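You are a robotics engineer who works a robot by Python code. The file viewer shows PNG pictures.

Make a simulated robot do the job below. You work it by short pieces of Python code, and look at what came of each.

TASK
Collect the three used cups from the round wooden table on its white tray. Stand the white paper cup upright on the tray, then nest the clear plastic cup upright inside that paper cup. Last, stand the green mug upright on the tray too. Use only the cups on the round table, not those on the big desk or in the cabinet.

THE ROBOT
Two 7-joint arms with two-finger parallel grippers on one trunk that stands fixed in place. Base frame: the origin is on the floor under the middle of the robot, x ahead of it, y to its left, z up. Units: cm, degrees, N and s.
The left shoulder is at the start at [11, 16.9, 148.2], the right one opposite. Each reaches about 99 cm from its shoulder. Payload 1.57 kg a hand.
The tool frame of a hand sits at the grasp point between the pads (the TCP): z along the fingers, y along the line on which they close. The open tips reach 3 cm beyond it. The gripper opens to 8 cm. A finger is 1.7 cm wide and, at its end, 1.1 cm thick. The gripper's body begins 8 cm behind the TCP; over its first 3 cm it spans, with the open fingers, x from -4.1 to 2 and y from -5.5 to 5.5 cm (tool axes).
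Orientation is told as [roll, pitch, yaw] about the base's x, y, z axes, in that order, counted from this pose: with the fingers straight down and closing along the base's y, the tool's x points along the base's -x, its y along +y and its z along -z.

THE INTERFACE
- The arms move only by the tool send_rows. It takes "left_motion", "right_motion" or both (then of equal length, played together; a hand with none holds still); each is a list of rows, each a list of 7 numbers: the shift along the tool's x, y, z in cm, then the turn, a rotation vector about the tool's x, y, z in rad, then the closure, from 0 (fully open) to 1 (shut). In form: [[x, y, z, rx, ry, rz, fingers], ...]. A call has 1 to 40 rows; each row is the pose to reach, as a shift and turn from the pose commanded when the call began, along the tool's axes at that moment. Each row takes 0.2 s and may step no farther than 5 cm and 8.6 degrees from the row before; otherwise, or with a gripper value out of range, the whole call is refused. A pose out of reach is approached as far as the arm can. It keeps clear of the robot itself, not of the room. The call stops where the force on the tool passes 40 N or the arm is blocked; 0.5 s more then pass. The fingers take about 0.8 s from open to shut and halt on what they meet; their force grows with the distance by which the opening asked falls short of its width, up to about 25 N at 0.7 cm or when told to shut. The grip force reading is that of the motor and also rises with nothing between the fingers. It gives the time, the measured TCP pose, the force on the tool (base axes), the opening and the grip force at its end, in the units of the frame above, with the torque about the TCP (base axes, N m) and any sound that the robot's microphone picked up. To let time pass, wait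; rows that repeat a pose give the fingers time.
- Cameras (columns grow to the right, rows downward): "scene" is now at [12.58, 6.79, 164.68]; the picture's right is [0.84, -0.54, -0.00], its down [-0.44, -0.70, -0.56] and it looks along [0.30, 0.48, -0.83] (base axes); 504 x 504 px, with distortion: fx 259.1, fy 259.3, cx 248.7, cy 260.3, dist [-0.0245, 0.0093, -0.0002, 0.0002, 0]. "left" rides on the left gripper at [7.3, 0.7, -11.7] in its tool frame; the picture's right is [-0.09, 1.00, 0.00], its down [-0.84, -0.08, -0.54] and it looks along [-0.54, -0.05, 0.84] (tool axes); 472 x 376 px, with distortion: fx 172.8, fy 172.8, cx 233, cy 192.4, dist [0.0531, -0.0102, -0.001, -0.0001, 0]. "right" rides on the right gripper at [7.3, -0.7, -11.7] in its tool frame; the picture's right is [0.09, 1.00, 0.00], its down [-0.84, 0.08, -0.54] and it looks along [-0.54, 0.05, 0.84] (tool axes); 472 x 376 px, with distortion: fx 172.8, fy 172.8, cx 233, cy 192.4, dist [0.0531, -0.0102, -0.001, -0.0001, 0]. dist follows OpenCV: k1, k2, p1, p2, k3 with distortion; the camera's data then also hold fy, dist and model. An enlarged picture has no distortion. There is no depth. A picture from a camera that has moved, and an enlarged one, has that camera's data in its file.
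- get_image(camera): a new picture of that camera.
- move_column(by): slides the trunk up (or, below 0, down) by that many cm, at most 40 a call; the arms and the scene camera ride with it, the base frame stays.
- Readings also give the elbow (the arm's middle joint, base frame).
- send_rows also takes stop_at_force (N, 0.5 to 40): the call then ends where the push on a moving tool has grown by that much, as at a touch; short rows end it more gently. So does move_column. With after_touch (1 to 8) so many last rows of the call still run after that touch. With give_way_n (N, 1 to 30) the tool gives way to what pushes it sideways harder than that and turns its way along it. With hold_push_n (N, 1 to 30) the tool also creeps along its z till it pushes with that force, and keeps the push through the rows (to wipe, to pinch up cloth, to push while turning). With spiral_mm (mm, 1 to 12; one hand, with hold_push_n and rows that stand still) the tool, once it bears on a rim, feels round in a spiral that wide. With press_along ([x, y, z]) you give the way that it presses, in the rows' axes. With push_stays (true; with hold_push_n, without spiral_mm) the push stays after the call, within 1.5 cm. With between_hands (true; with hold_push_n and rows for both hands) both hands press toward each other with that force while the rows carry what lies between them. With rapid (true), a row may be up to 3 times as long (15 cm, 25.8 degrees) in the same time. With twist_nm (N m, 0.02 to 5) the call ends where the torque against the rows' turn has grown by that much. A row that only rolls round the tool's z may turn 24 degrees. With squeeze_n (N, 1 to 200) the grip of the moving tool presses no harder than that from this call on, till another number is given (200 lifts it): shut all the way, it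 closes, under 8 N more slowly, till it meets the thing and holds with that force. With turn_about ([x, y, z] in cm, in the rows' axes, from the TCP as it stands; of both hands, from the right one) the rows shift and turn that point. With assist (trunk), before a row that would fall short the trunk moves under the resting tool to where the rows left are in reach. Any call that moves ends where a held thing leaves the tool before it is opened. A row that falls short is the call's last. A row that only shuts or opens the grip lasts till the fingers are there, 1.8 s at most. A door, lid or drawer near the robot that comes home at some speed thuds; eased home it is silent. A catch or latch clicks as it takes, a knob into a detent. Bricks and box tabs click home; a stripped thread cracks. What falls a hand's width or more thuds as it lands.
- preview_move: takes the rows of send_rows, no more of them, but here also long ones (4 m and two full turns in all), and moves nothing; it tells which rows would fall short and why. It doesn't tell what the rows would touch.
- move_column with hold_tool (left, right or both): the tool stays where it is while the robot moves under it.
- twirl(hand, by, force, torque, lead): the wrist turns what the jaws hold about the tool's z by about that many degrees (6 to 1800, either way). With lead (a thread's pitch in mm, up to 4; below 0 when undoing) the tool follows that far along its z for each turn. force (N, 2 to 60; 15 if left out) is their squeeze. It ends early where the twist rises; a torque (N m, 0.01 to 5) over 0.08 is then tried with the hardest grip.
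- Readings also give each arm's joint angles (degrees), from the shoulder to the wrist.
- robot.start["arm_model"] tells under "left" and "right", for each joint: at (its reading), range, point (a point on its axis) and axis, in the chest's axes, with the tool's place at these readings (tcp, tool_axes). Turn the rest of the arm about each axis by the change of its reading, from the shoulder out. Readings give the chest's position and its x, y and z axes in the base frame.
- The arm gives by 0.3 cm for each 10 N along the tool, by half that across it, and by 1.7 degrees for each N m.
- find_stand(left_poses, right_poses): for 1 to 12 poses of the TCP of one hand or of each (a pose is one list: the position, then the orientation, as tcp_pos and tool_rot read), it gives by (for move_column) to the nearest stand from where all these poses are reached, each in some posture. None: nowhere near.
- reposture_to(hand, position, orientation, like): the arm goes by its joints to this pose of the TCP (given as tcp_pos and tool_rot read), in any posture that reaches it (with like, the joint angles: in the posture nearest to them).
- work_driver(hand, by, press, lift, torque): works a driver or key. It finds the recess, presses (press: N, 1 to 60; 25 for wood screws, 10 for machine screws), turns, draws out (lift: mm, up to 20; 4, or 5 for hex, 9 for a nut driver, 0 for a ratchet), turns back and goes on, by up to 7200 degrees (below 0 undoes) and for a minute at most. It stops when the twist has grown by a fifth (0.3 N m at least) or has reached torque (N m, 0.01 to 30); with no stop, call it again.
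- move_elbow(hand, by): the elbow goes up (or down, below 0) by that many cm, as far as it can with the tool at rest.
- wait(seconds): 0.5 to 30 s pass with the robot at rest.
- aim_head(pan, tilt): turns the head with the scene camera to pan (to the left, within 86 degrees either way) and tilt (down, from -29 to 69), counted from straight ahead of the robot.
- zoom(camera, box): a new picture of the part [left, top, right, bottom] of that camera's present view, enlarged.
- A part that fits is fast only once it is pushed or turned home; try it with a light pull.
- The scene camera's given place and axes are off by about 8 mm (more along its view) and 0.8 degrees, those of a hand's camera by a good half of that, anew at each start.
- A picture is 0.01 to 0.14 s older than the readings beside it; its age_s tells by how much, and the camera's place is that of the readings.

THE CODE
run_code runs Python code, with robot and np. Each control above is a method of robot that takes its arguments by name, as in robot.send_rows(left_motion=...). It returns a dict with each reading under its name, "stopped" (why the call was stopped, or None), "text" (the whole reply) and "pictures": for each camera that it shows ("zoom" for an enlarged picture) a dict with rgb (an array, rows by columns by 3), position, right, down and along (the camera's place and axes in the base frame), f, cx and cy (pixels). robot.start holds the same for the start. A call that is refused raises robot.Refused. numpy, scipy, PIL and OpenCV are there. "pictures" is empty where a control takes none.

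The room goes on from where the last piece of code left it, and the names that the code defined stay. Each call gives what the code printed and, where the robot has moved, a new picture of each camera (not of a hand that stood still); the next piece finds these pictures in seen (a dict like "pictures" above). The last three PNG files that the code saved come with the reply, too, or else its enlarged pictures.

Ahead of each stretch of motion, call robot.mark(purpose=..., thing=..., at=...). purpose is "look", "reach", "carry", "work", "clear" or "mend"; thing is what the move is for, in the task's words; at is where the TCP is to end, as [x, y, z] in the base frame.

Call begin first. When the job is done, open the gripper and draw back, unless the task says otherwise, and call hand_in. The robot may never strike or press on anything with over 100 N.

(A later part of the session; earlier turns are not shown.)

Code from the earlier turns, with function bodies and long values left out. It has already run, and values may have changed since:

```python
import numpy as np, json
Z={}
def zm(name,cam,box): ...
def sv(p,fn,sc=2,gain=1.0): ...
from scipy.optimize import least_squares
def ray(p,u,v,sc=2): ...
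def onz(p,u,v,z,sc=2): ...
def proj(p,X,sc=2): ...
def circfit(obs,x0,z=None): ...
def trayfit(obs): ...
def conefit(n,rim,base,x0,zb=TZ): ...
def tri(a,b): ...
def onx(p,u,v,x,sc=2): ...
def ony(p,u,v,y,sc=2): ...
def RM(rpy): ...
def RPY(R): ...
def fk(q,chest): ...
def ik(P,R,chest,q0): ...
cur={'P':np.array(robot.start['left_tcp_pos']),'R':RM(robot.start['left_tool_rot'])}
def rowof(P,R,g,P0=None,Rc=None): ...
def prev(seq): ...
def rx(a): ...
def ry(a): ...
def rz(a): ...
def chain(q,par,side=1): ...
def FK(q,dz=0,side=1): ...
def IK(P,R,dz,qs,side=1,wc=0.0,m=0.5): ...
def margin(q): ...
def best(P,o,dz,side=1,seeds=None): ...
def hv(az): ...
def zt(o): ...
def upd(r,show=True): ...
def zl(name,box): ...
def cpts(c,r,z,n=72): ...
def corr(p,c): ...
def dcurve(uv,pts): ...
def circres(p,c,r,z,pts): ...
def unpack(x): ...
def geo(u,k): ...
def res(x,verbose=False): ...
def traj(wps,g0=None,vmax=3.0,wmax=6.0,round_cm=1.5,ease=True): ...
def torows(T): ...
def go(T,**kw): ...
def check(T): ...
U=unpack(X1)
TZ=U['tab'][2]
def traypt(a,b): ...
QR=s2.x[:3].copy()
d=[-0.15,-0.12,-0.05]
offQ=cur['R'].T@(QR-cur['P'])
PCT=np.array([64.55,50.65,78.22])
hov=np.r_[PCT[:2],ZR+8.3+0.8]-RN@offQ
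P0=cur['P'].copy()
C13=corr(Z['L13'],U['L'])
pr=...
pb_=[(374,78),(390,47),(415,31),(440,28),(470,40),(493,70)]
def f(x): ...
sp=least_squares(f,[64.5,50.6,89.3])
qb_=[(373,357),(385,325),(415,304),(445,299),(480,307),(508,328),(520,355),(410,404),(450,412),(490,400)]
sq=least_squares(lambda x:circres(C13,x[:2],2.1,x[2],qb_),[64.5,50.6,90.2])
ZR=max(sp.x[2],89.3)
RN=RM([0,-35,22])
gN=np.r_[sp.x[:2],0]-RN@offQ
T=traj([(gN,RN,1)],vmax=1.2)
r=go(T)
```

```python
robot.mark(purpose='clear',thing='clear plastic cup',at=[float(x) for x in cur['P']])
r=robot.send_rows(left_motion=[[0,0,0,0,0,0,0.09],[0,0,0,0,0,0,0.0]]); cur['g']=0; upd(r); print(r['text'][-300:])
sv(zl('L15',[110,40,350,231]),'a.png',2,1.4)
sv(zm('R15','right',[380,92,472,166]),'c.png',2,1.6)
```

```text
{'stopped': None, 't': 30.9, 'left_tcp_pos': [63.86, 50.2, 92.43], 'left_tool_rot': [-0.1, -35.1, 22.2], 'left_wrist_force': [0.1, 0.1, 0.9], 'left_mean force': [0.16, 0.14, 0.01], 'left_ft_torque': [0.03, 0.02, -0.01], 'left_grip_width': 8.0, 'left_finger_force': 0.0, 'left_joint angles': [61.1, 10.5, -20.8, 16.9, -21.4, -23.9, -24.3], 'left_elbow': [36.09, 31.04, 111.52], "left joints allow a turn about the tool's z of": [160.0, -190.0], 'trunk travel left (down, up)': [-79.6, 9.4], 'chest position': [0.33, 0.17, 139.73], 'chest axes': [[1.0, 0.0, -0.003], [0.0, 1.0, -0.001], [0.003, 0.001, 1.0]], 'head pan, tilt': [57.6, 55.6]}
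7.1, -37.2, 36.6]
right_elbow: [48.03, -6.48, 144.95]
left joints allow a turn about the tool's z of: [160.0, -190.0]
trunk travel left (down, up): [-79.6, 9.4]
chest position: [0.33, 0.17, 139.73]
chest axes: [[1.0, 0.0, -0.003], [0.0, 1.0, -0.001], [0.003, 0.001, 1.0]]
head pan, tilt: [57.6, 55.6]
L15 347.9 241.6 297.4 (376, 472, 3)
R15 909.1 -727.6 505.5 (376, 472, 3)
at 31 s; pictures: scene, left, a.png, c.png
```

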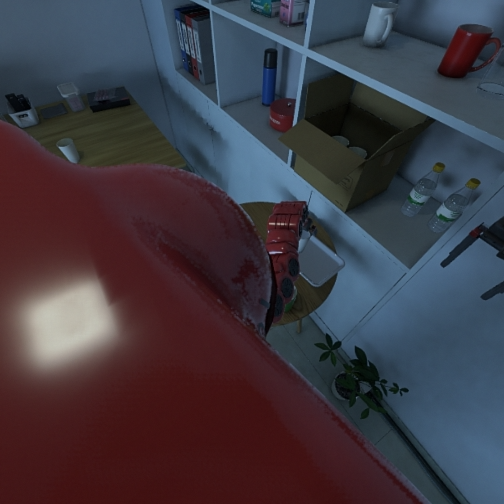

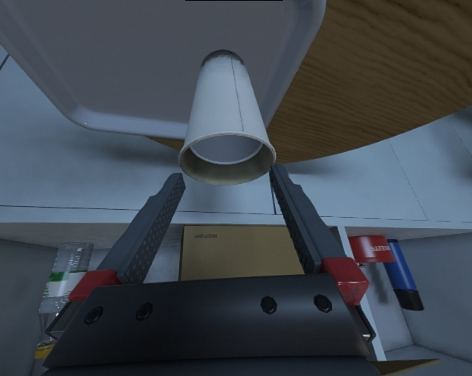

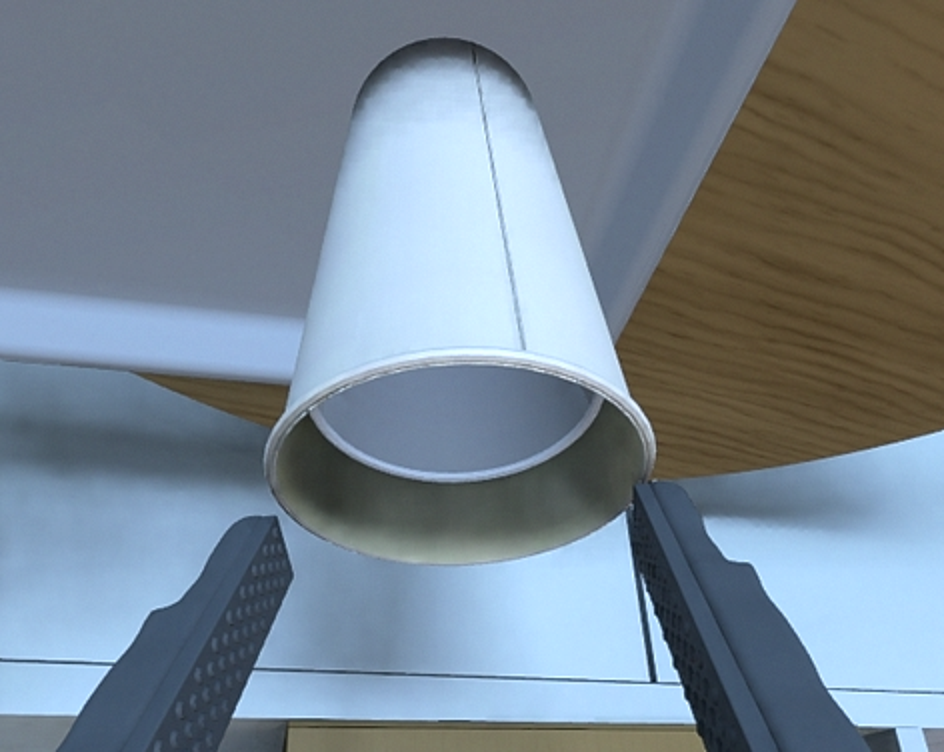

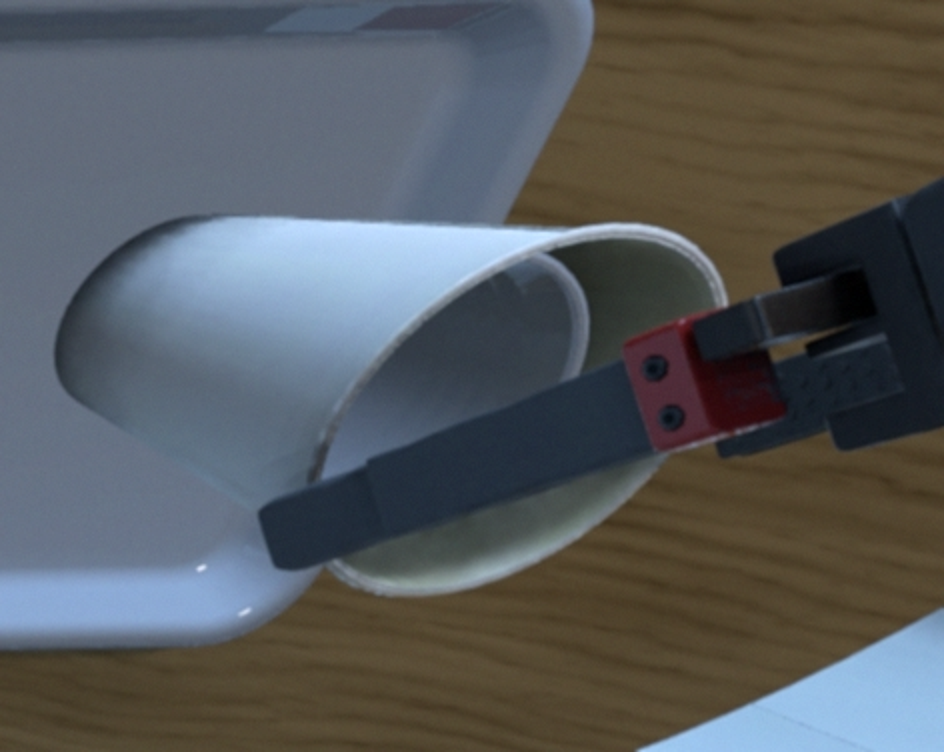

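```python
MC=np.r_[U['mug'][:2],TZ]; MH=U['mug'][2]; MT=np.r_[traypt(0,-5.2),TZ+0.25]; print(MC,MH,MT)
def mugg(C,tilt,az,side=-1):
    R=RM([0,-tilt,az]); mid_=C+[0,0,MH-2.0]+3.75*hv(az+90*side); return mid_-0.9*R[:,2],R
for tilt,az,az2 in ((10,25,15),(15,25,15),(20,25,15),(15,40,20),(15,10,10),(10,45,20),(20,45,25),(15,60,30)):
    g1,R1=mugg(MC,tilt,az); g2,R2=mugg(MT,tilt,az2)
    seq=[(cur['P']-4*cur['R'][:,2],cur['R']),(g1-7*R1[:,2],R1),(g1,R1),(g1+[1,0,4.5],R1),(g2+[0,0,4],R2),(g2,R2),(g2-10*R2[:,2],R2)]
    q=cur['q'].copy(); o=[]
    for P,R in seq:
        q,e=IK(P,R,0,q,wc=0.5); q,e=IK(P,R,0,q); o.append((round(margin(q)),round(float(e),1)))
        if P is seq[1][0]: qq=q.copy()
    print(tilt,az,az2,o,np.round(qq),robot.preview_move(left_motion=[rowof(P,R,0.5) for P,R in seq])['text'])
```

```text
[44.35696496 34.15497874 77.97186805] 9.509475974644179 [66.03044322 39.88232313 78.22186805]
10 25 15 [(32, 0.0), (6, 0.0), (16, 0.0), (9, 0.0), (28, 0.0), (36, 0.0), (14, 0.0)] [ 20.   3. -30.  34. -69. -37. -38.] every row is in reach
15 25 15 [(32, 0.0), (3, 0.0), (20, 0.0), (13, 0.0), (28, 0.0), (37, 0.0), (13, 0.0)] [ 15.   2. -29.  36. -64. -36. -38.] every row is in reach
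20 25 15 [(32, 0.0), (1, 1.1), (18, 0.0), (10, 0.0), (30, 0.0), (38, 0.0), (16, 0.0)] [ 14.   1. -35.  36. -68. -31. -42.] left hand would fall short: row 2 (row 2: joint 3, 4 at its end (1 is at the shoulder); short by 1.2 cm and 0.0 degrees; another posture of the arm reaches the last pose; with assist the robot looks for a place from which the rows are in reach)
15 40 20 [(32, 0.0), (9, 0.0), (21, 0.0), (15, 0.0), (29, 0.0), (37, 0.0), (14, 0.0)] [ 14.   2. -28.  35. -67. -35. -18.] every row is in reach
15 10 10 [(32, 0.0), (1, 0.3), (17, 0.0), (10, 0.0), (27, 0.0), (36, 0.0), (13, 0.0)] [ 20.   2. -35.  36. -71. -34. -62.] every row is in reach
10 45 20 [(32, 0.0), (8, 0.0), (17, 0.0), (11, 0.0), (30, 0.0), (38, 0.0), (14, 0.0)] [ 21.   4. -29.  33. -70. -36. -13.] every row is in reach
20 45 25 [(32, 0.0), (6, 0.0), (24, 0.0), (18, 0.0), (31, 0.0), (39, 0.0), (18, 0.0)] [  8.   1. -27.  36. -65. -33.  -9.] every row is in reach
15 60 30 [(32, 0.0), (13, 0.0), (22, 0.0), (16, 0.0), (31, 0.0), (38, 0.0), (16, 0.0)] [ 16.   3. -28.  32. -71. -35.   6.] every row is in reach
at 31 s; pictures: scene
```

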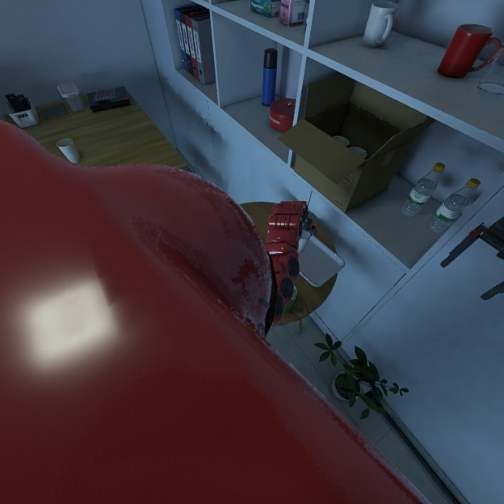

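```python
TILT,AZ1,AZ2=12,42,20
g1,R1=mugg(MC,TILT,AZ1); pre1=g1-6.5*R1[:,2]
P0=cur['P'].copy(); Rn=cur['R'].copy()
T=traj([(P0-3.5*Rn[:,2],Rn,0),(np.array([53,39,95.5]),RM([0,-22,33]),0.35),(pre1,R1,0.52)],vmax=2.6,round_cm=1.2); check(T)
for P,R,g in T: print(np.round(P,1),round(g,2),'tip',np.round(P+3*R[:,2],1))
robot.mark(purpose='reach',thing='green mug',at=[float(x) for x in g1])
r=go(T,squeeze_n=200)
sv(zl('L16',[140,20,380,211]),'a.png',2,1.5)
sv(zm('R16','right',[320,0,472,170]),'c.png',2,1.6)
C16=corr(Z['L16'],U['L'])
for c,r_,z in ((MC,3.99,MC[2]+MH),(MC,3.76,TZ+.3)):
    uv=proj(C16,cpts(c,r_,z)); print(uv.min(0),uv.max(0))
```

```text
14 every row is in reach
[63.4 50.  93.1] 0.0 tip [65.  50.7 90.7]
[62.4 49.5 94.5] 0.0 tip [64.  50.2 92. ]
[61.  48.2 95.3] 0.04 tip [62.5 48.9 92.8]
[59.4 46.4 95.4] 0.1 tip [60.8 47.1 92.8]
[57.8 44.6 95.4] 0.16 tip [59.1 45.3 92.8]
[56.3 42.8 95.4] 0.22 tip [57.4 43.4 92.7]
[54.7 41.  95.5] 0.28 tip [55.8 41.6 92.7]
[53.1 39.1 95.4] 0.35 tip [54.1 39.7 92.6]
[51.6 37.3 95. ] 0.38 tip [52.4 37.9 92.1]
[50.1 35.5 94.4] 0.42 tip [50.8 36.1 91.5]
[48.6 33.7 93.8] 0.45 tip [49.2 34.2 90.9]
[47.1 32.  93.2] 0.49 tip [47.6 32.4 90.3]
[46.1 30.8 92.9] 0.51 tip [46.6 31.2 89.9]
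[45.7 30.3 92.7] 0.52 tip [46.2 30.8 89.8]
{'stopped': None, 't': 34.4, 'left_tcp_pos': [45.53, 30.41, 92.65], 'left_tool_rot': [0.1, -12.2, 41.7], 'left_wrist_force': [0.4, -0.6, 0.1], 'left_ft_torque': [0.03, 0.0, 0.02], 'left_grip_width': 3.8, 'left_finger_force': 0.0, 'left_joint angles': [18.7, 2.6, -28.6, 33.3, -66.6, -35.4, -16.4], 'left_elbow': [31.3, 10.45, 113.12], "left joints allow a turn about the tool's z of": [160.0, -190.0], 'trunk travel left (down, up)': [-79.6, 9.4], 'chest position': [0.38, -0.0, 139.71], 'chest axes': [[1.0, 0.0, -0.0028], [0.0, 1.0, -0.0004], [0.0028, 0.0004, 1.0]], 'head pan, tilt': [57.6, 55.6]}
L16 348.3 184.6 335.8 (376, 472, 3)
R16 403.0 -63.1 424.9 (376, 472, 3)
[336.02746633 429.42660456] [641.8382394  677.54818246]
[344.79426365 302.1773431 ] [556.20923961 507.16816197]
at 34 s; pictures: scene, left, a.png, c.png
```

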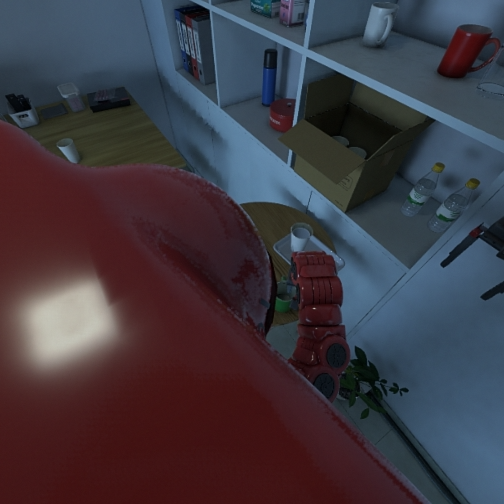

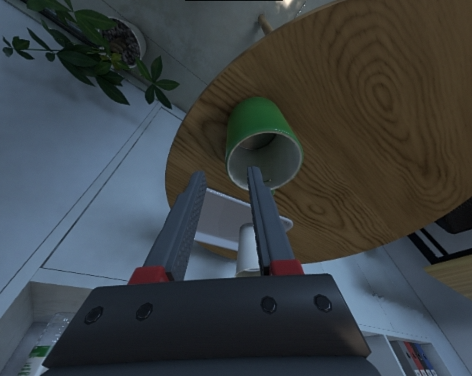

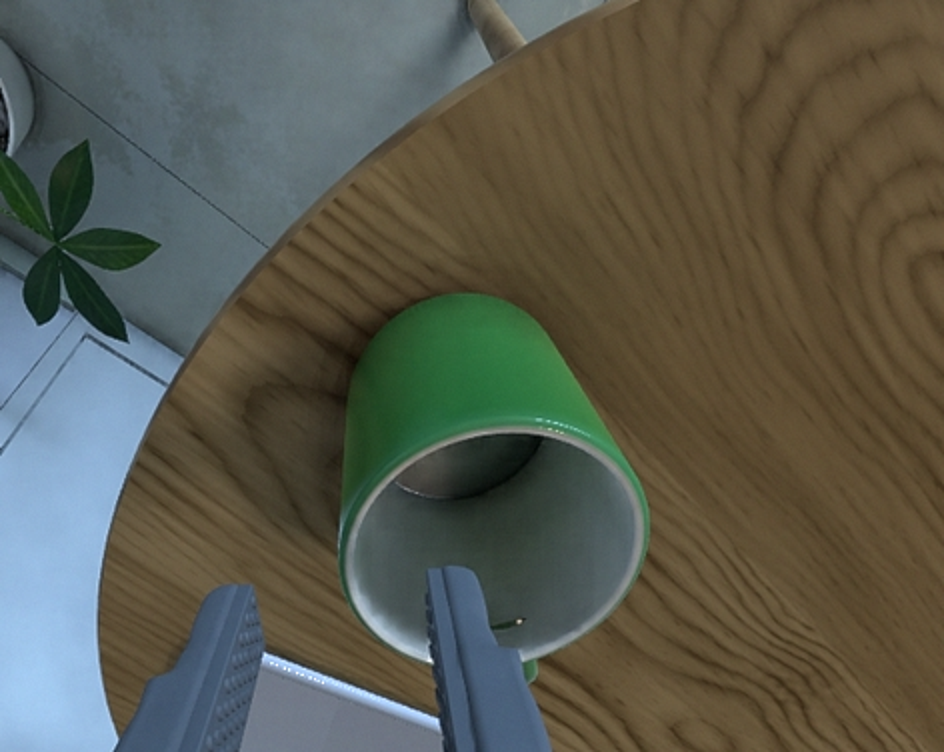

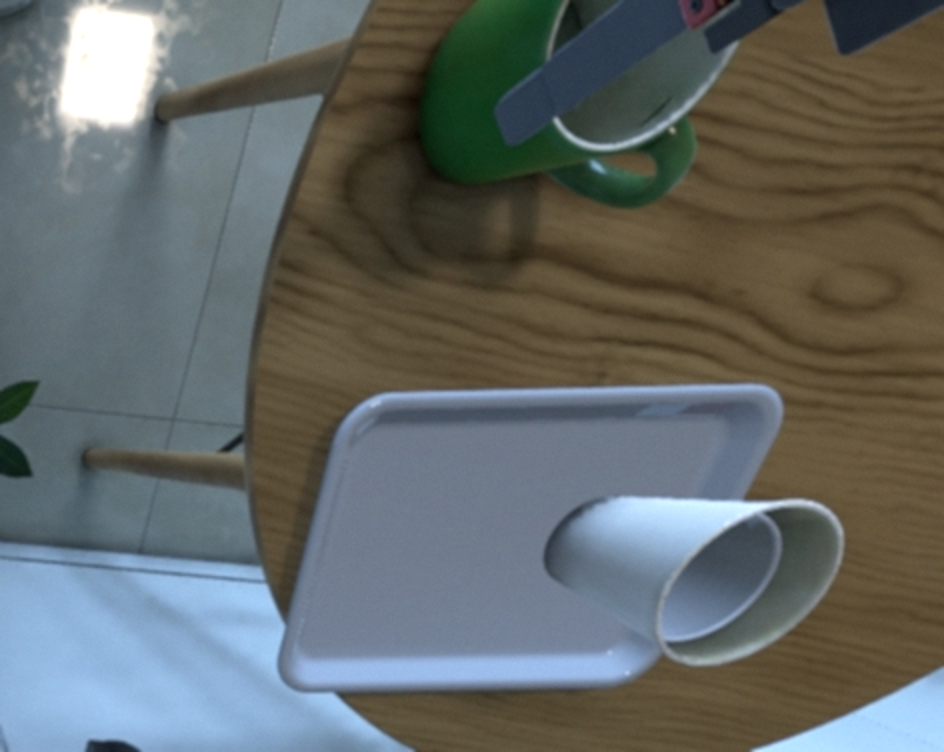

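```python
mr=[(338,555),(345,510),(378,467),(430,433),(500,419),(560,424),(612,452),(642,492),(650,530),(638,575),(600,622),(545,657),(410,661),(365,627),(343,590)]
mi=[(349,555),(358,515),(388,477),(435,447),(500,432),(555,436),(603,462),(630,497),(636,530)]
def f(x): return np.r_[circres(C16,x[:2],4.0,MC[2]+MH-0.15,mr),circres(C16,x[:2],x[2],MC[2]+MH-0.1,mi)]
sm=least_squares(f,[44.3,34.1,3.6]); print(np.round(sm.x,2),np.sqrt(np.mean(sm.fun**2)))
MC=np.r_[sm.x[:2],TZ]; g1,R1=mugg(MC,TILT,AZ1); g1=g1-0.05*hv(AZ1-90)
T=traj([(g1,R1,0.52)],vmax=1.8); check(T)
r=go(T); print('mug axis in tool',cur['R'].T@(MC+[0,0,MH-2]-cur['P']))
sv(zl('L17',[140,40,380,231]),'a.png',2,1.5)
```

```text
[44.14 34.09  3.73] 2.266878898429967
6 every row is in reach
{'stopped': None, 't': 36.0, 'left_tcp_pos': [46.58, 30.96, 86.4], 'left_tool_rot': [0.0, -11.9, 42.3], 'left_wrist_force': [0.7, -0.2, -0.4], 'left_ft_torque': [0.01, -0.01, 0.0], 'left_grip_width': 3.8, 'left_finger_force': 0.1, 'left_joint angles': [31.8, 0.6, -29.1, 29.0, -59.0, -31.1, -11.7], 'left_elbow': [30.95, 11.39, 110.34], "left joints allow a turn about the tool's z of": [230.0, -180.0], 'trunk travel left (down, up)': [-79.6, 9.4], 'chest position': [0.38, 0.01, 139.71], 'chest axes': [[1.0, 0.0, -0.0028], [0.0, 1.0, -0.0005], [0.0028, 0.0005, 1.0]], 'head pan, tilt': [57.6, 55.6]}
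mug axis in tool [-0.1056175   3.95180572  0.96108954]
L17 348.7 184.6 297.5 (376, 472, 3)
at 36 s; pictures: scene, left, a.png
```

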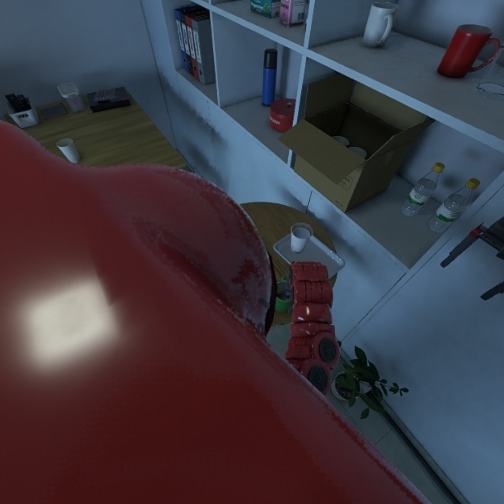

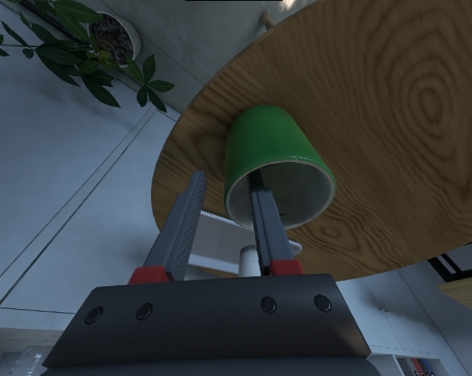

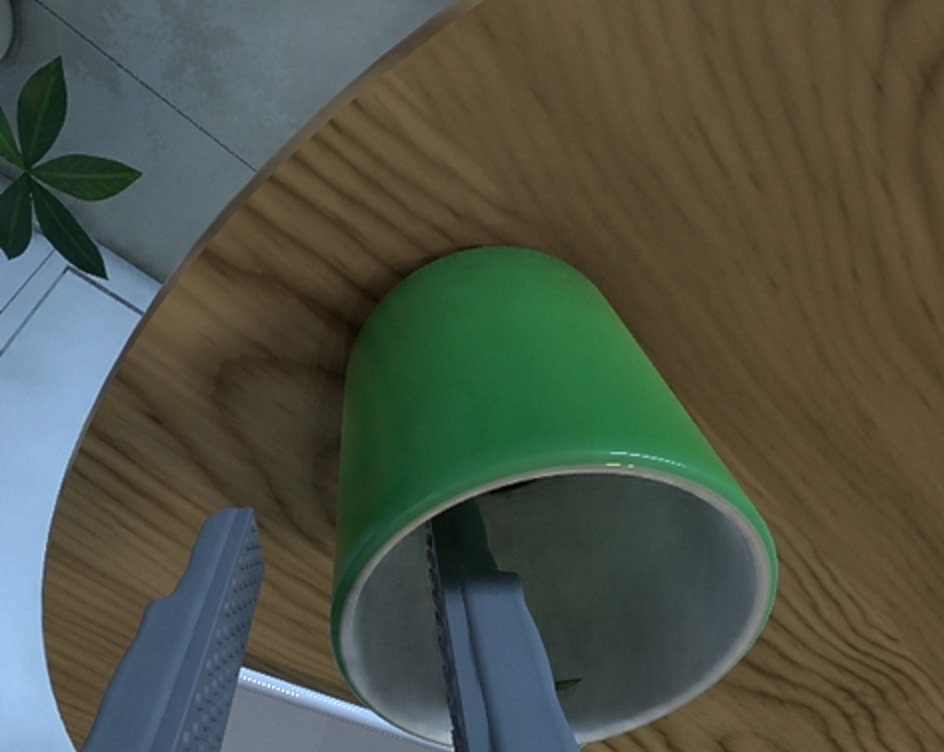

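```python
d=[-0.08,0.2,0]
r=robot.send_rows(left_motion=[d+[0,0,0,0.7],d+[0,0,0,0.85],d+[0,0,0,1.0],d+[0,0,0,1.0]]); cur['g']=1.0; upd(r)
sv(zl('L18',[140,40,380,231]),'a.png',2,1.5)
```

```text
{'stopped': None, 't': 37.5, 'left_tcp_pos': [46.51, 31.37, 86.45], 'left_tool_rot': [0.4, -11.9, 42.0], 'left_wrist_force': [-0.1, 1.2, 0.9], 'left_mean force': [-0.03, 0.45, 1.12], 'left_ft_torque': [0.18, 0.16, -0.04], 'left_grip_width': 0.66, 'left_finger_force': 25.4, 'left_joint angles': [31.8, 0.7, -28.9, 29.0, -59.0, -31.1, -11.8], 'left_elbow': [30.92, 12.06, 110.67], "left joints allow a turn about the tool's z of": [230.0, -180.0], 'trunk travel left (down, up)': [-79.6, 9.4], 'chest position': [0.36, 0.02, 139.71], 'chest axes': [[1.0, 0.0, -0.0027], [0.0, 1.0, -0.0005], [0.0027, 0.0005, 1.0]], 'head pan, tilt': [57.6, 55.6]}
L18 348.7 184.6 297.5 (376, 472, 3)
at 38 s; pictures: scene, left, a.png
```

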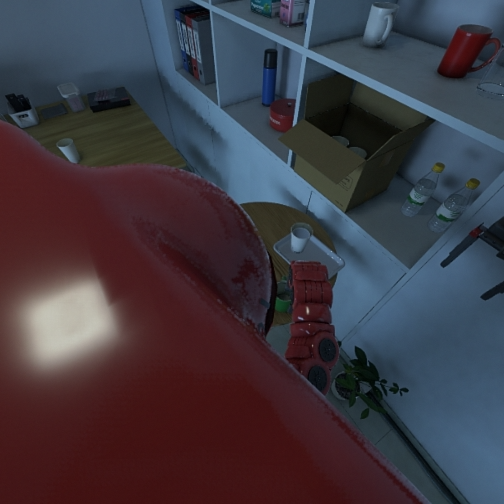

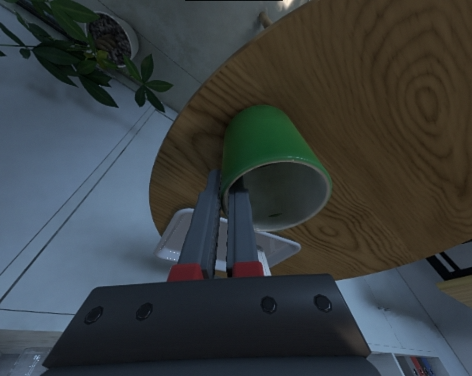

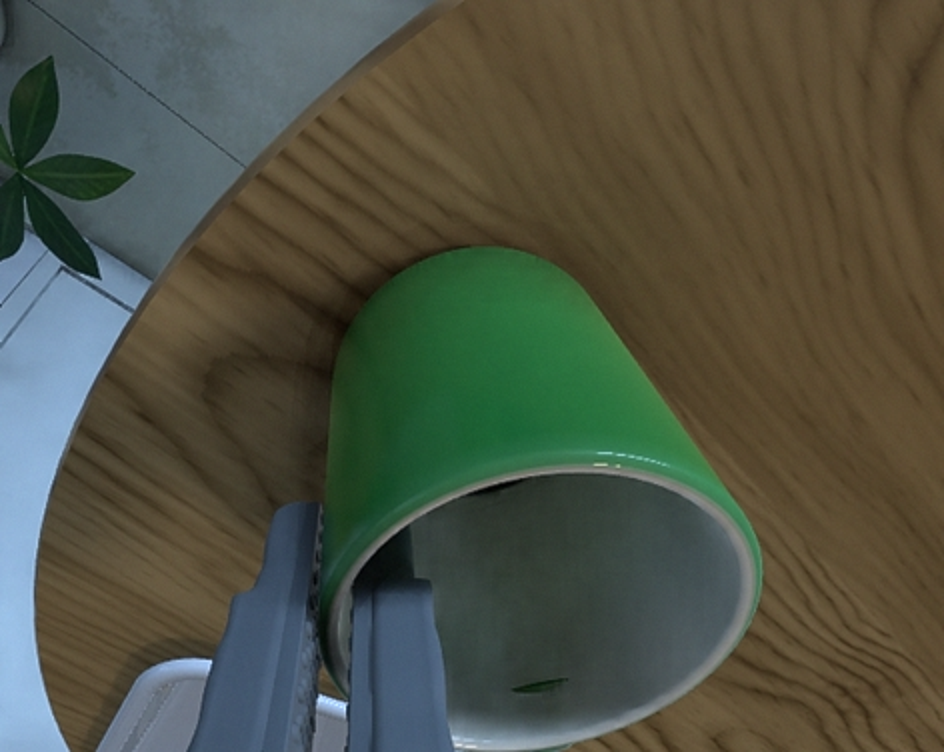

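```python
offM=cur['R'].T@(MC-cur['P']); R2=RM([0,-TILT,AZ2]); g2=MT-R2@offM; print(offM,g2)
P0=cur['P'].copy()
T=traj([(P0+[0.8,0.2,4.8],RM([0,-TILT,41]),1),(g2+[-0.8,-0.2,5.0],RM([0,-TILT,AZ2+1]),1),(g2+[0,0,1.2],R2,1)],vmax=2.2,round_cm=1.5); check(T)
for P,R,g in T: print(np.round(P,1),'base',np.round(P+R@offM,1))
robot.mark(purpose='carry',thing='green mug',at=[float(x) for x in g2])
r=go(T)
sv(zl('L19',[140,40,380,231]),'a.png',2,1.5)
sv(zm('R19','right',[312,60,472,187]),'c.png',2,1.6)
```

```text
[1.69097442 3.54371378 8.33293581] [67.16870617 36.52547552 86.72428257]
15 every row is in reach
[46.6 31.4 87.2] base [44.3 34.1 78.7]
[46.9 31.5 88.8] base [44.6 34.2 80.3]
[47.6 31.7 90.5] base [45.4 34.4 82. ]
[49.2 32.  91.2] base [47.  34.8 82.7]
[51.3 32.6 91.3] base [49.2 35.4 82.8]
[53.4 33.1 91.4] base [51.4 36.  82.9]
[55.5 33.6 91.5] base [53.7 36.7 83. ]
[57.6 34.1 91.5] base [55.9 37.2 83. ]
[59.8 34.7 91.6] base [58.2 37.8 83.1]
[61.9 35.2 91.6] base [60.4 38.4 83.1]
[64.  35.7 91.6] base [62.6 39.  83.1]
[65.7 36.2 91.2] base [64.5 39.5 82.7]
[66.7 36.4 89.8] base [65.5 39.8 81.3]
[67.1 36.5 88.5] base [65.9 39.9 79.9]
[67.2 36.5 87.9] base [66.  39.9 79.4]
{'stopped': None, 't': 41.1, 'left_tcp_pos': [67.24, 36.63, 87.94], 'left_tool_rot': [-0.6, -12.3, 20.3], 'left_wrist_force': [0.5, -0.1, -2.6], 'left_ft_torque': [-0.1, -0.01, 0.0], 'left_grip_width': 0.65, 'left_finger_force': 24.7, 'left_joint angles': [53.9, 18.8, -22.3, 5.5, -23.9, -24.8, 7.1], 'left_elbow': [43.22, 30.42, 117.06], "left joints allow a turn about the tool's z of": [180.0, -170.0], 'trunk travel left (down, up)': [-79.6, 9.4], 'chest position': [0.5, 0.14, 139.48], 'chest axes': [[1.0, 0.0001, -0.0036], [-0.0001, 1.0, -0.0011], [0.0036, 0.0011, 1.0]], 'head pan, tilt': [57.6, 55.6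]}
L19 348.7 184.6 297.5 (376, 472, 3)
R19 528.8 -225.7 390.9 (376, 472, 3)
at 41 s; pictures: scene, left, a.png, c.png
```

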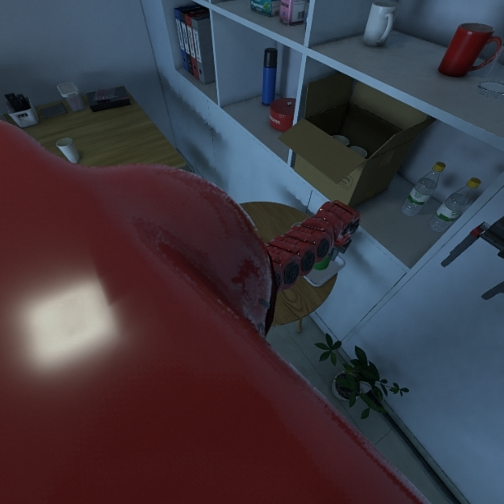

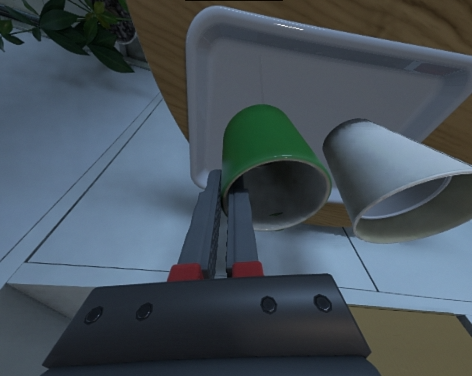

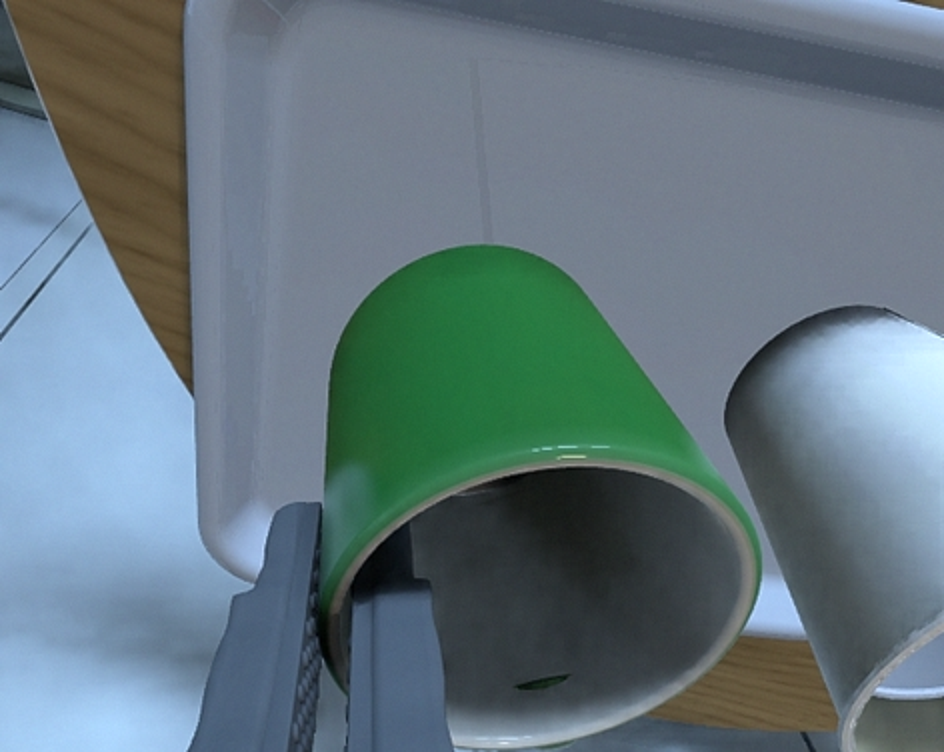

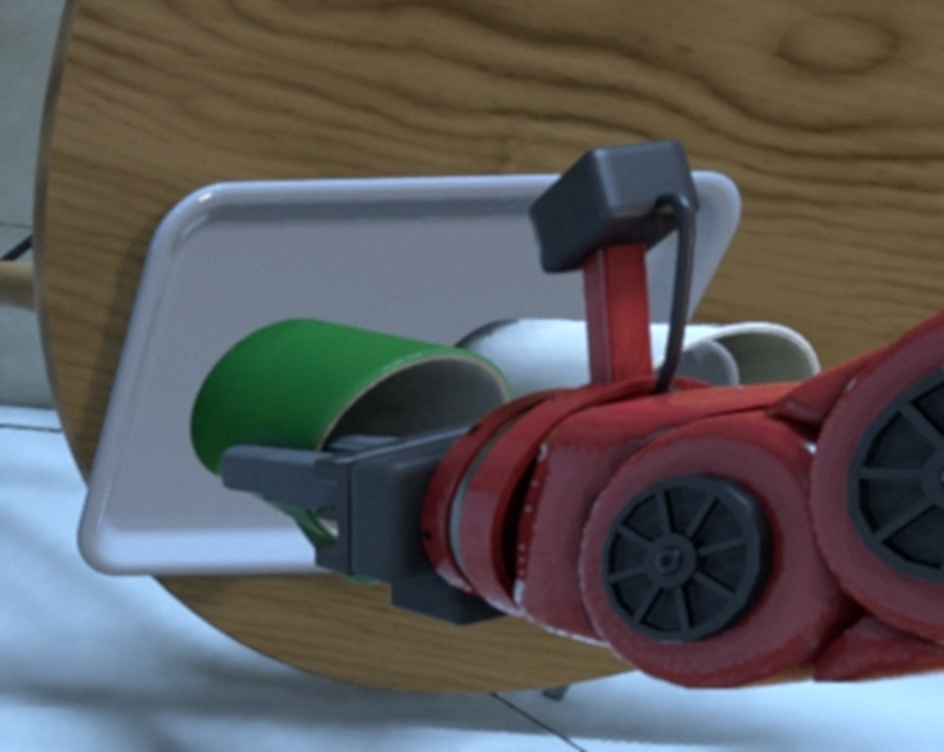

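```python
P0=cur['P'].copy(); print('base',P0+cur['R']@offM)
T=[(P0+[0,0,-d],cur['R'],1.0) for d in (0.35,0.65,0.9,1.1,1.25,1.4,1.55,1.7)]
r=go(T,stop_at_force=2.5)
print('base',cur['P']+cur['R']@offM)
sv(zl('L20',[140,40,380,231]),'a.png',2,1.5)
```

```text
base [66.16359287 39.91697211 79.40230223]
{'stopped': "stopped in row 6 (left hand): the force on the tool changed by as much as was asked; the commanded pose now lies on the row's line, as far along as the tool got", 't': 42.9, 'left_tcp_pos': [67.21, 36.44, 86.95], 'left_tool_rot': [-0.6, -12.3, 20.3], 'left_wrist_force': [0.1, -0.6, -3.2], 'left_ft_torque': [-0.1, -0.01, 0.02], 'left_grip_width': 0.65, 'left_finger_force': 25.0, 'left_joint angles': [52.3, 19.3, -21.0, 4.6, -22.2, -23.7, 7.9], 'left_elbow': [43.65, 30.82, 116.83], "left joints allow a turn about the tool's z of": [180.0, -170.0], 'trunk travel left (down, up)': [-79.5, 9.5], 'chest position': [0.5, 0.15, 139.47], 'chest axes': [[1.0, 0.0, -0.0035], [0.0, 1.0, -0.0011], [0.0035, 0.0011, 1.0]], 'head pan, tilt': [57.6, 55.6], 'stopped in row 6 (left hand)': "the force on the tool changed by as much as was asked; the commanded pose now lies on the row's line, as far along as the tool got"}
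base [66.13359287 39.72697211 78.41230223]
L20 348.7 184.6 297.5 (376, 472, 3)
at 43 s; pictures: scene, left, a.png
```

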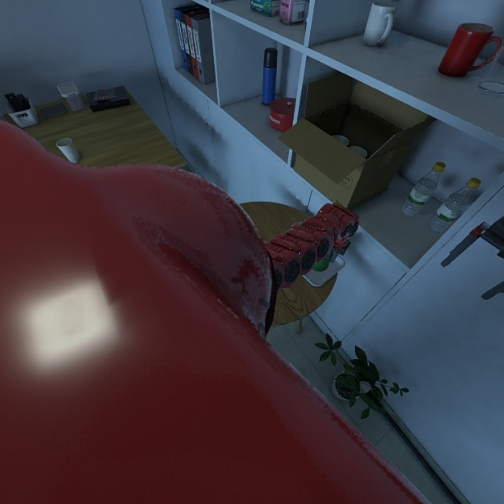

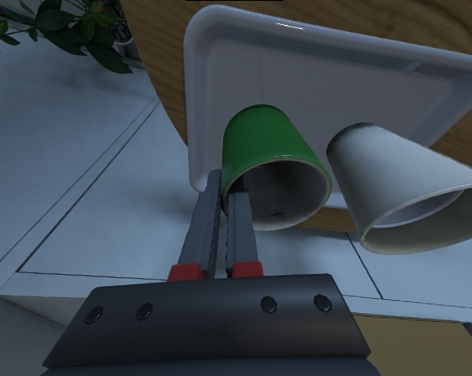

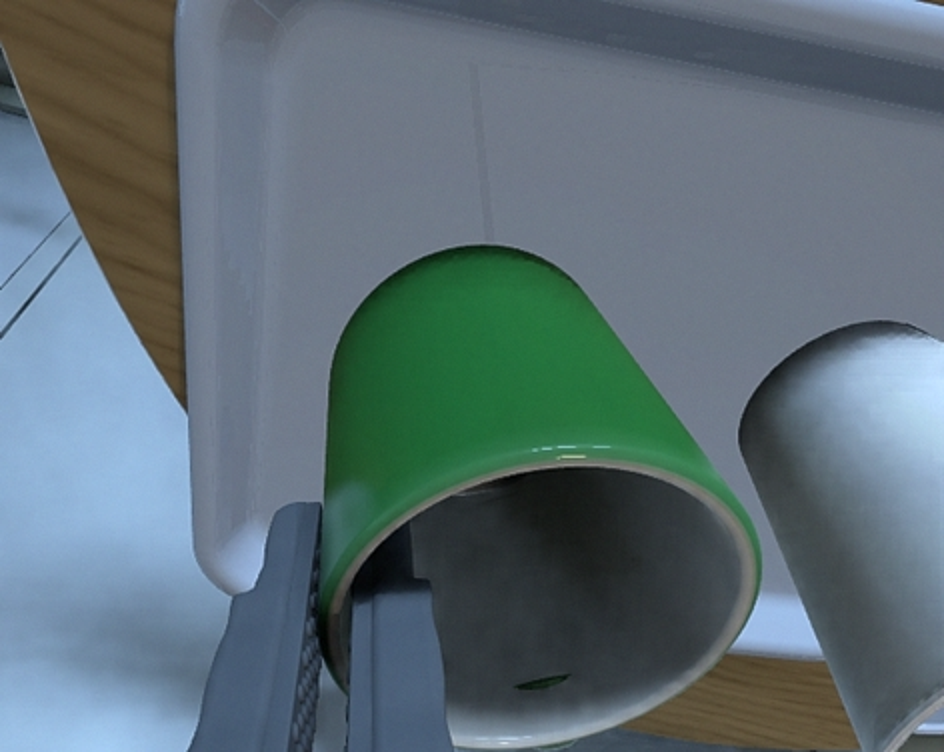

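```python
P0=cur['P'].copy(); Rn=cur['R'].copy()
r=go([(P0+[0,0,-0.17],Rn,1.0),(P0+[0,0,-0.17],Rn,1.0),(P0+[0,0,-0.17],Rn,0.8),(P0+[0,0,-0.17],Rn,0.55)])
sv(zl('L21',[140,40,380,231]),'a.png',2,1.5)
```

```text
{'stopped': None, 't': 44.3, 'left_tcp_pos': [67.24, 36.6, 86.69], 'left_tool_rot': [-0.3, -12.1, 20.2], 'left_wrist_force': [0.2, 0.6, 0.8], 'left_mean force': [-0.28, -0.21, 0.09], 'left_ft_torque': [0.02, -0.02, -0.02], 'left_grip_width': 3.53, 'left_finger_force': 0.1, 'left_joint angles': [51.4, 19.7, -20.4, 4.1, -21.3, -23.4, 8.4], 'left_elbow': [43.77, 30.76, 117.22], "left joints allow a turn about the tool's z of": [180.0, -170.0], 'trunk travel left (down, up)': [-79.5, 9.5], 'chest position': [0.48, 0.12, 139.48], 'chest axes': [[1.0, 0.0, -0.0033], [0.0, 1.0, -0.001], [0.0033, 0.001, 1.0]], 'head pan, tilt': [57.6, 55.6]}
L21 348.7 184.6 297.5 (376, 472, 3)
at 44 s; pictures: scene, left, a.png
```

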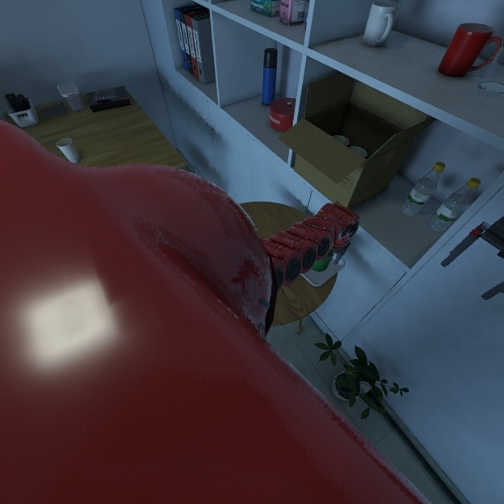

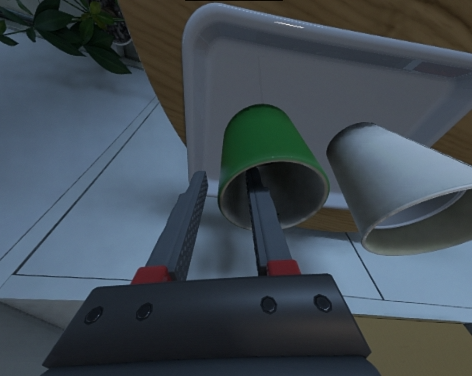

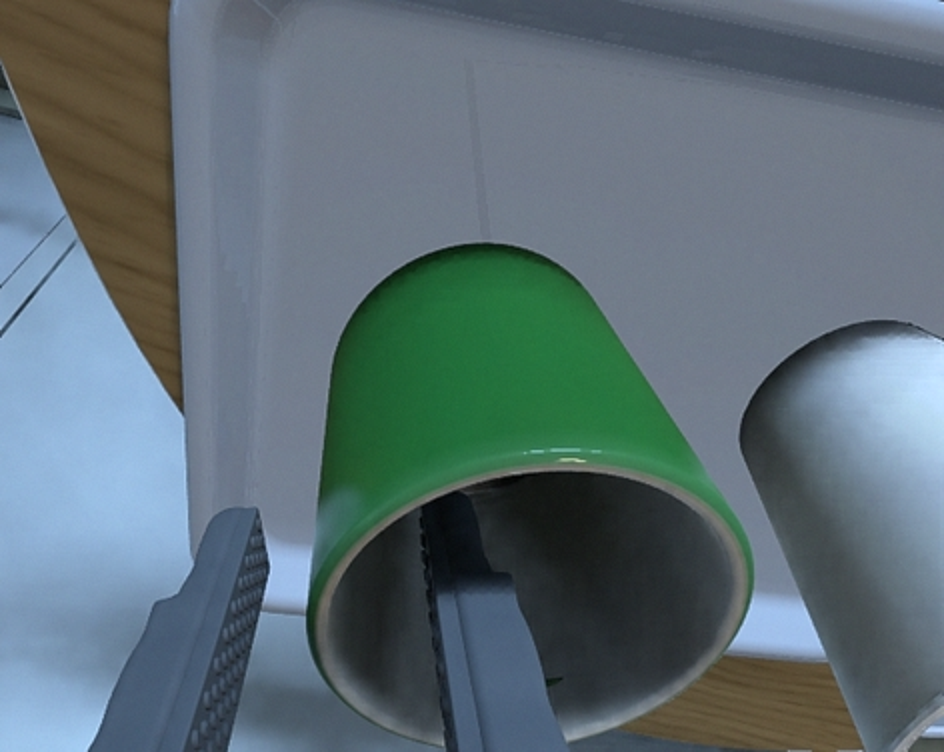

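```python
P0=cur['P'].copy(); Rn=cur['R'].copy(); end=np.array([53,38,101.])
T=traj([(P0-7.5*Rn[:,2],Rn,0.55),(end,RM([0,-28,22]),0.0)],vmax=2.4,round_cm=1.2); check(T)
assert robot.preview_move(left_motion=torows(T))['text'].startswith('every')
robot.mark(purpose='clear',thing='green mug',at=[float(x) for x in end])
r=go(T)
sv(zl('L22',[130,20,370,211]),'a.png',2,1.5)
sv(zm('S22','scene',[170,0,504,334]),'b.png',2,1.5)
sv(zm('R22','right',[312,50,472,177]),'c.png',2,1.6)
```

```text
12 every row is in reach
{'stopped': None, 't': 47.2, 'left_tcp_pos': [52.89, 37.94, 101.09], 'left_tool_rot': [-0.5, -28.2, 22.2], 'left_wrist_force': [-0.2, -0.8, -0.4], 'left_ft_torque': [-0.03, -0.01, 0.02], 'left_grip_width': 7.86, 'left_finger_force': 0.1, 'left_joint angles': [30.4, 6.1, -29.4, 33.6, -56.5, -35.4, -44.2], 'left_elbow': [35.13, 16.44, 116.78], "left joints allow a turn about the tool's z of": [140.0, -220.0], 'trunk travel left (down, up)': [-79.5, 9.5], 'chest position': [0.42, -0.02, 139.53], 'chest axes': [[1.0, -0.0001, -0.0029], [0.0001, 1.0, -0.0005], [0.0029, 0.0005, 1.0]], 'head pan, tilt': [57.6, 55.6]}
L22 347.8 203.6 335.7 (376, 472, 3)
S22 384.9 118.8 392.6 (504, 504, 3)
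R22 529.7 -226.2 419.9 (376, 472, 3)
at 47 s; pictures: scene, left, a.png, b.png, c.png
```

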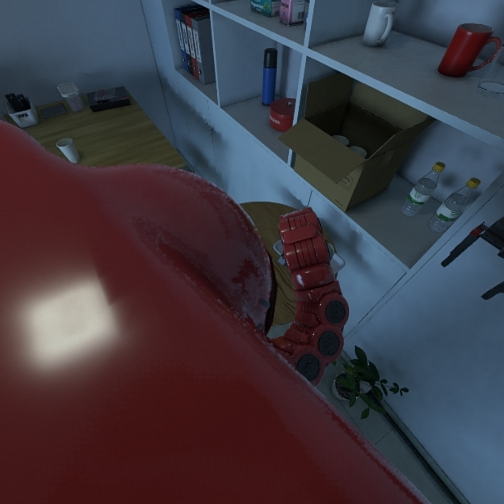

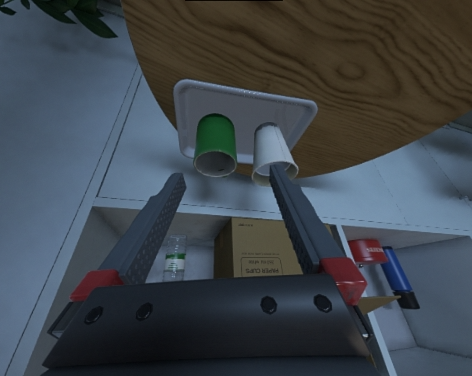

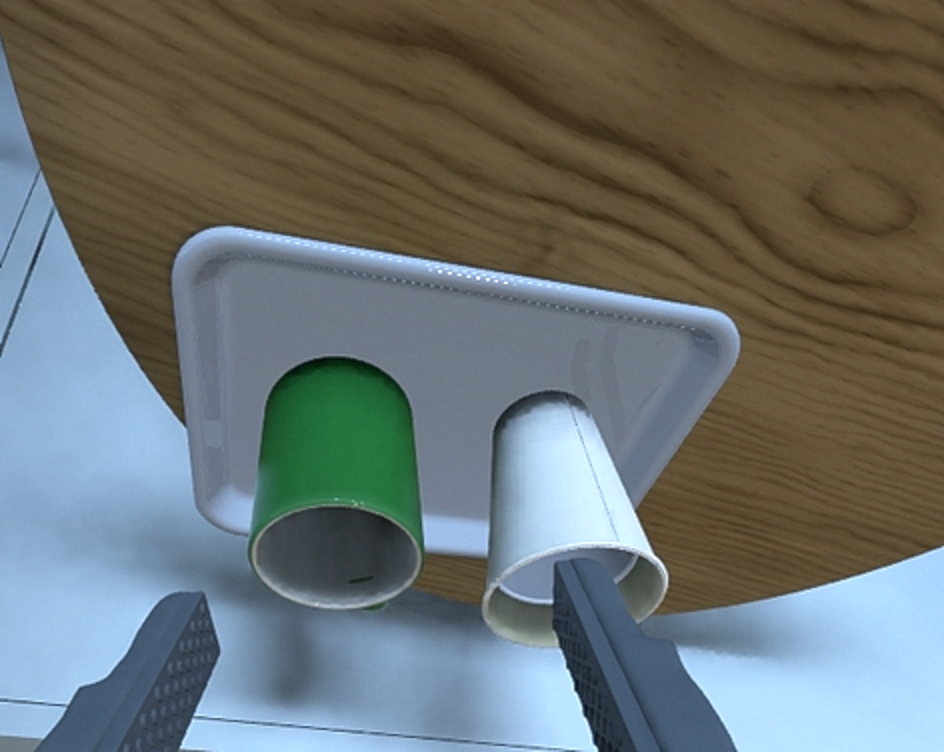

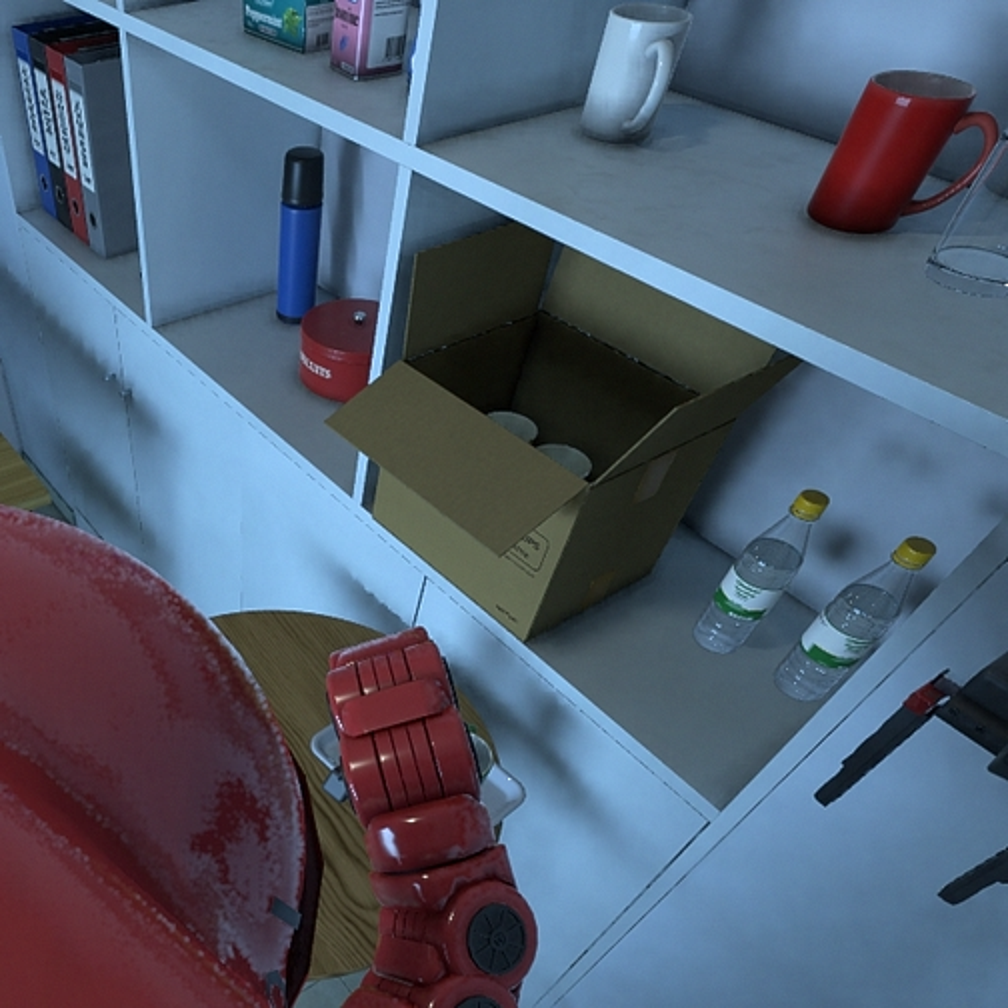

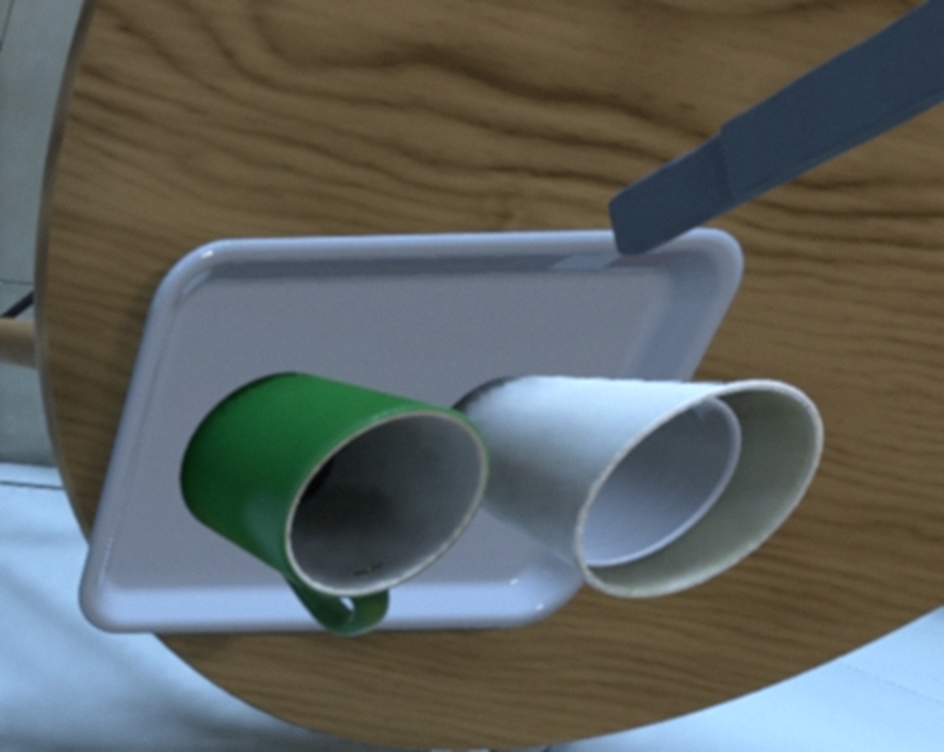

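Request:
hand_in()

```text
Handed in.
```

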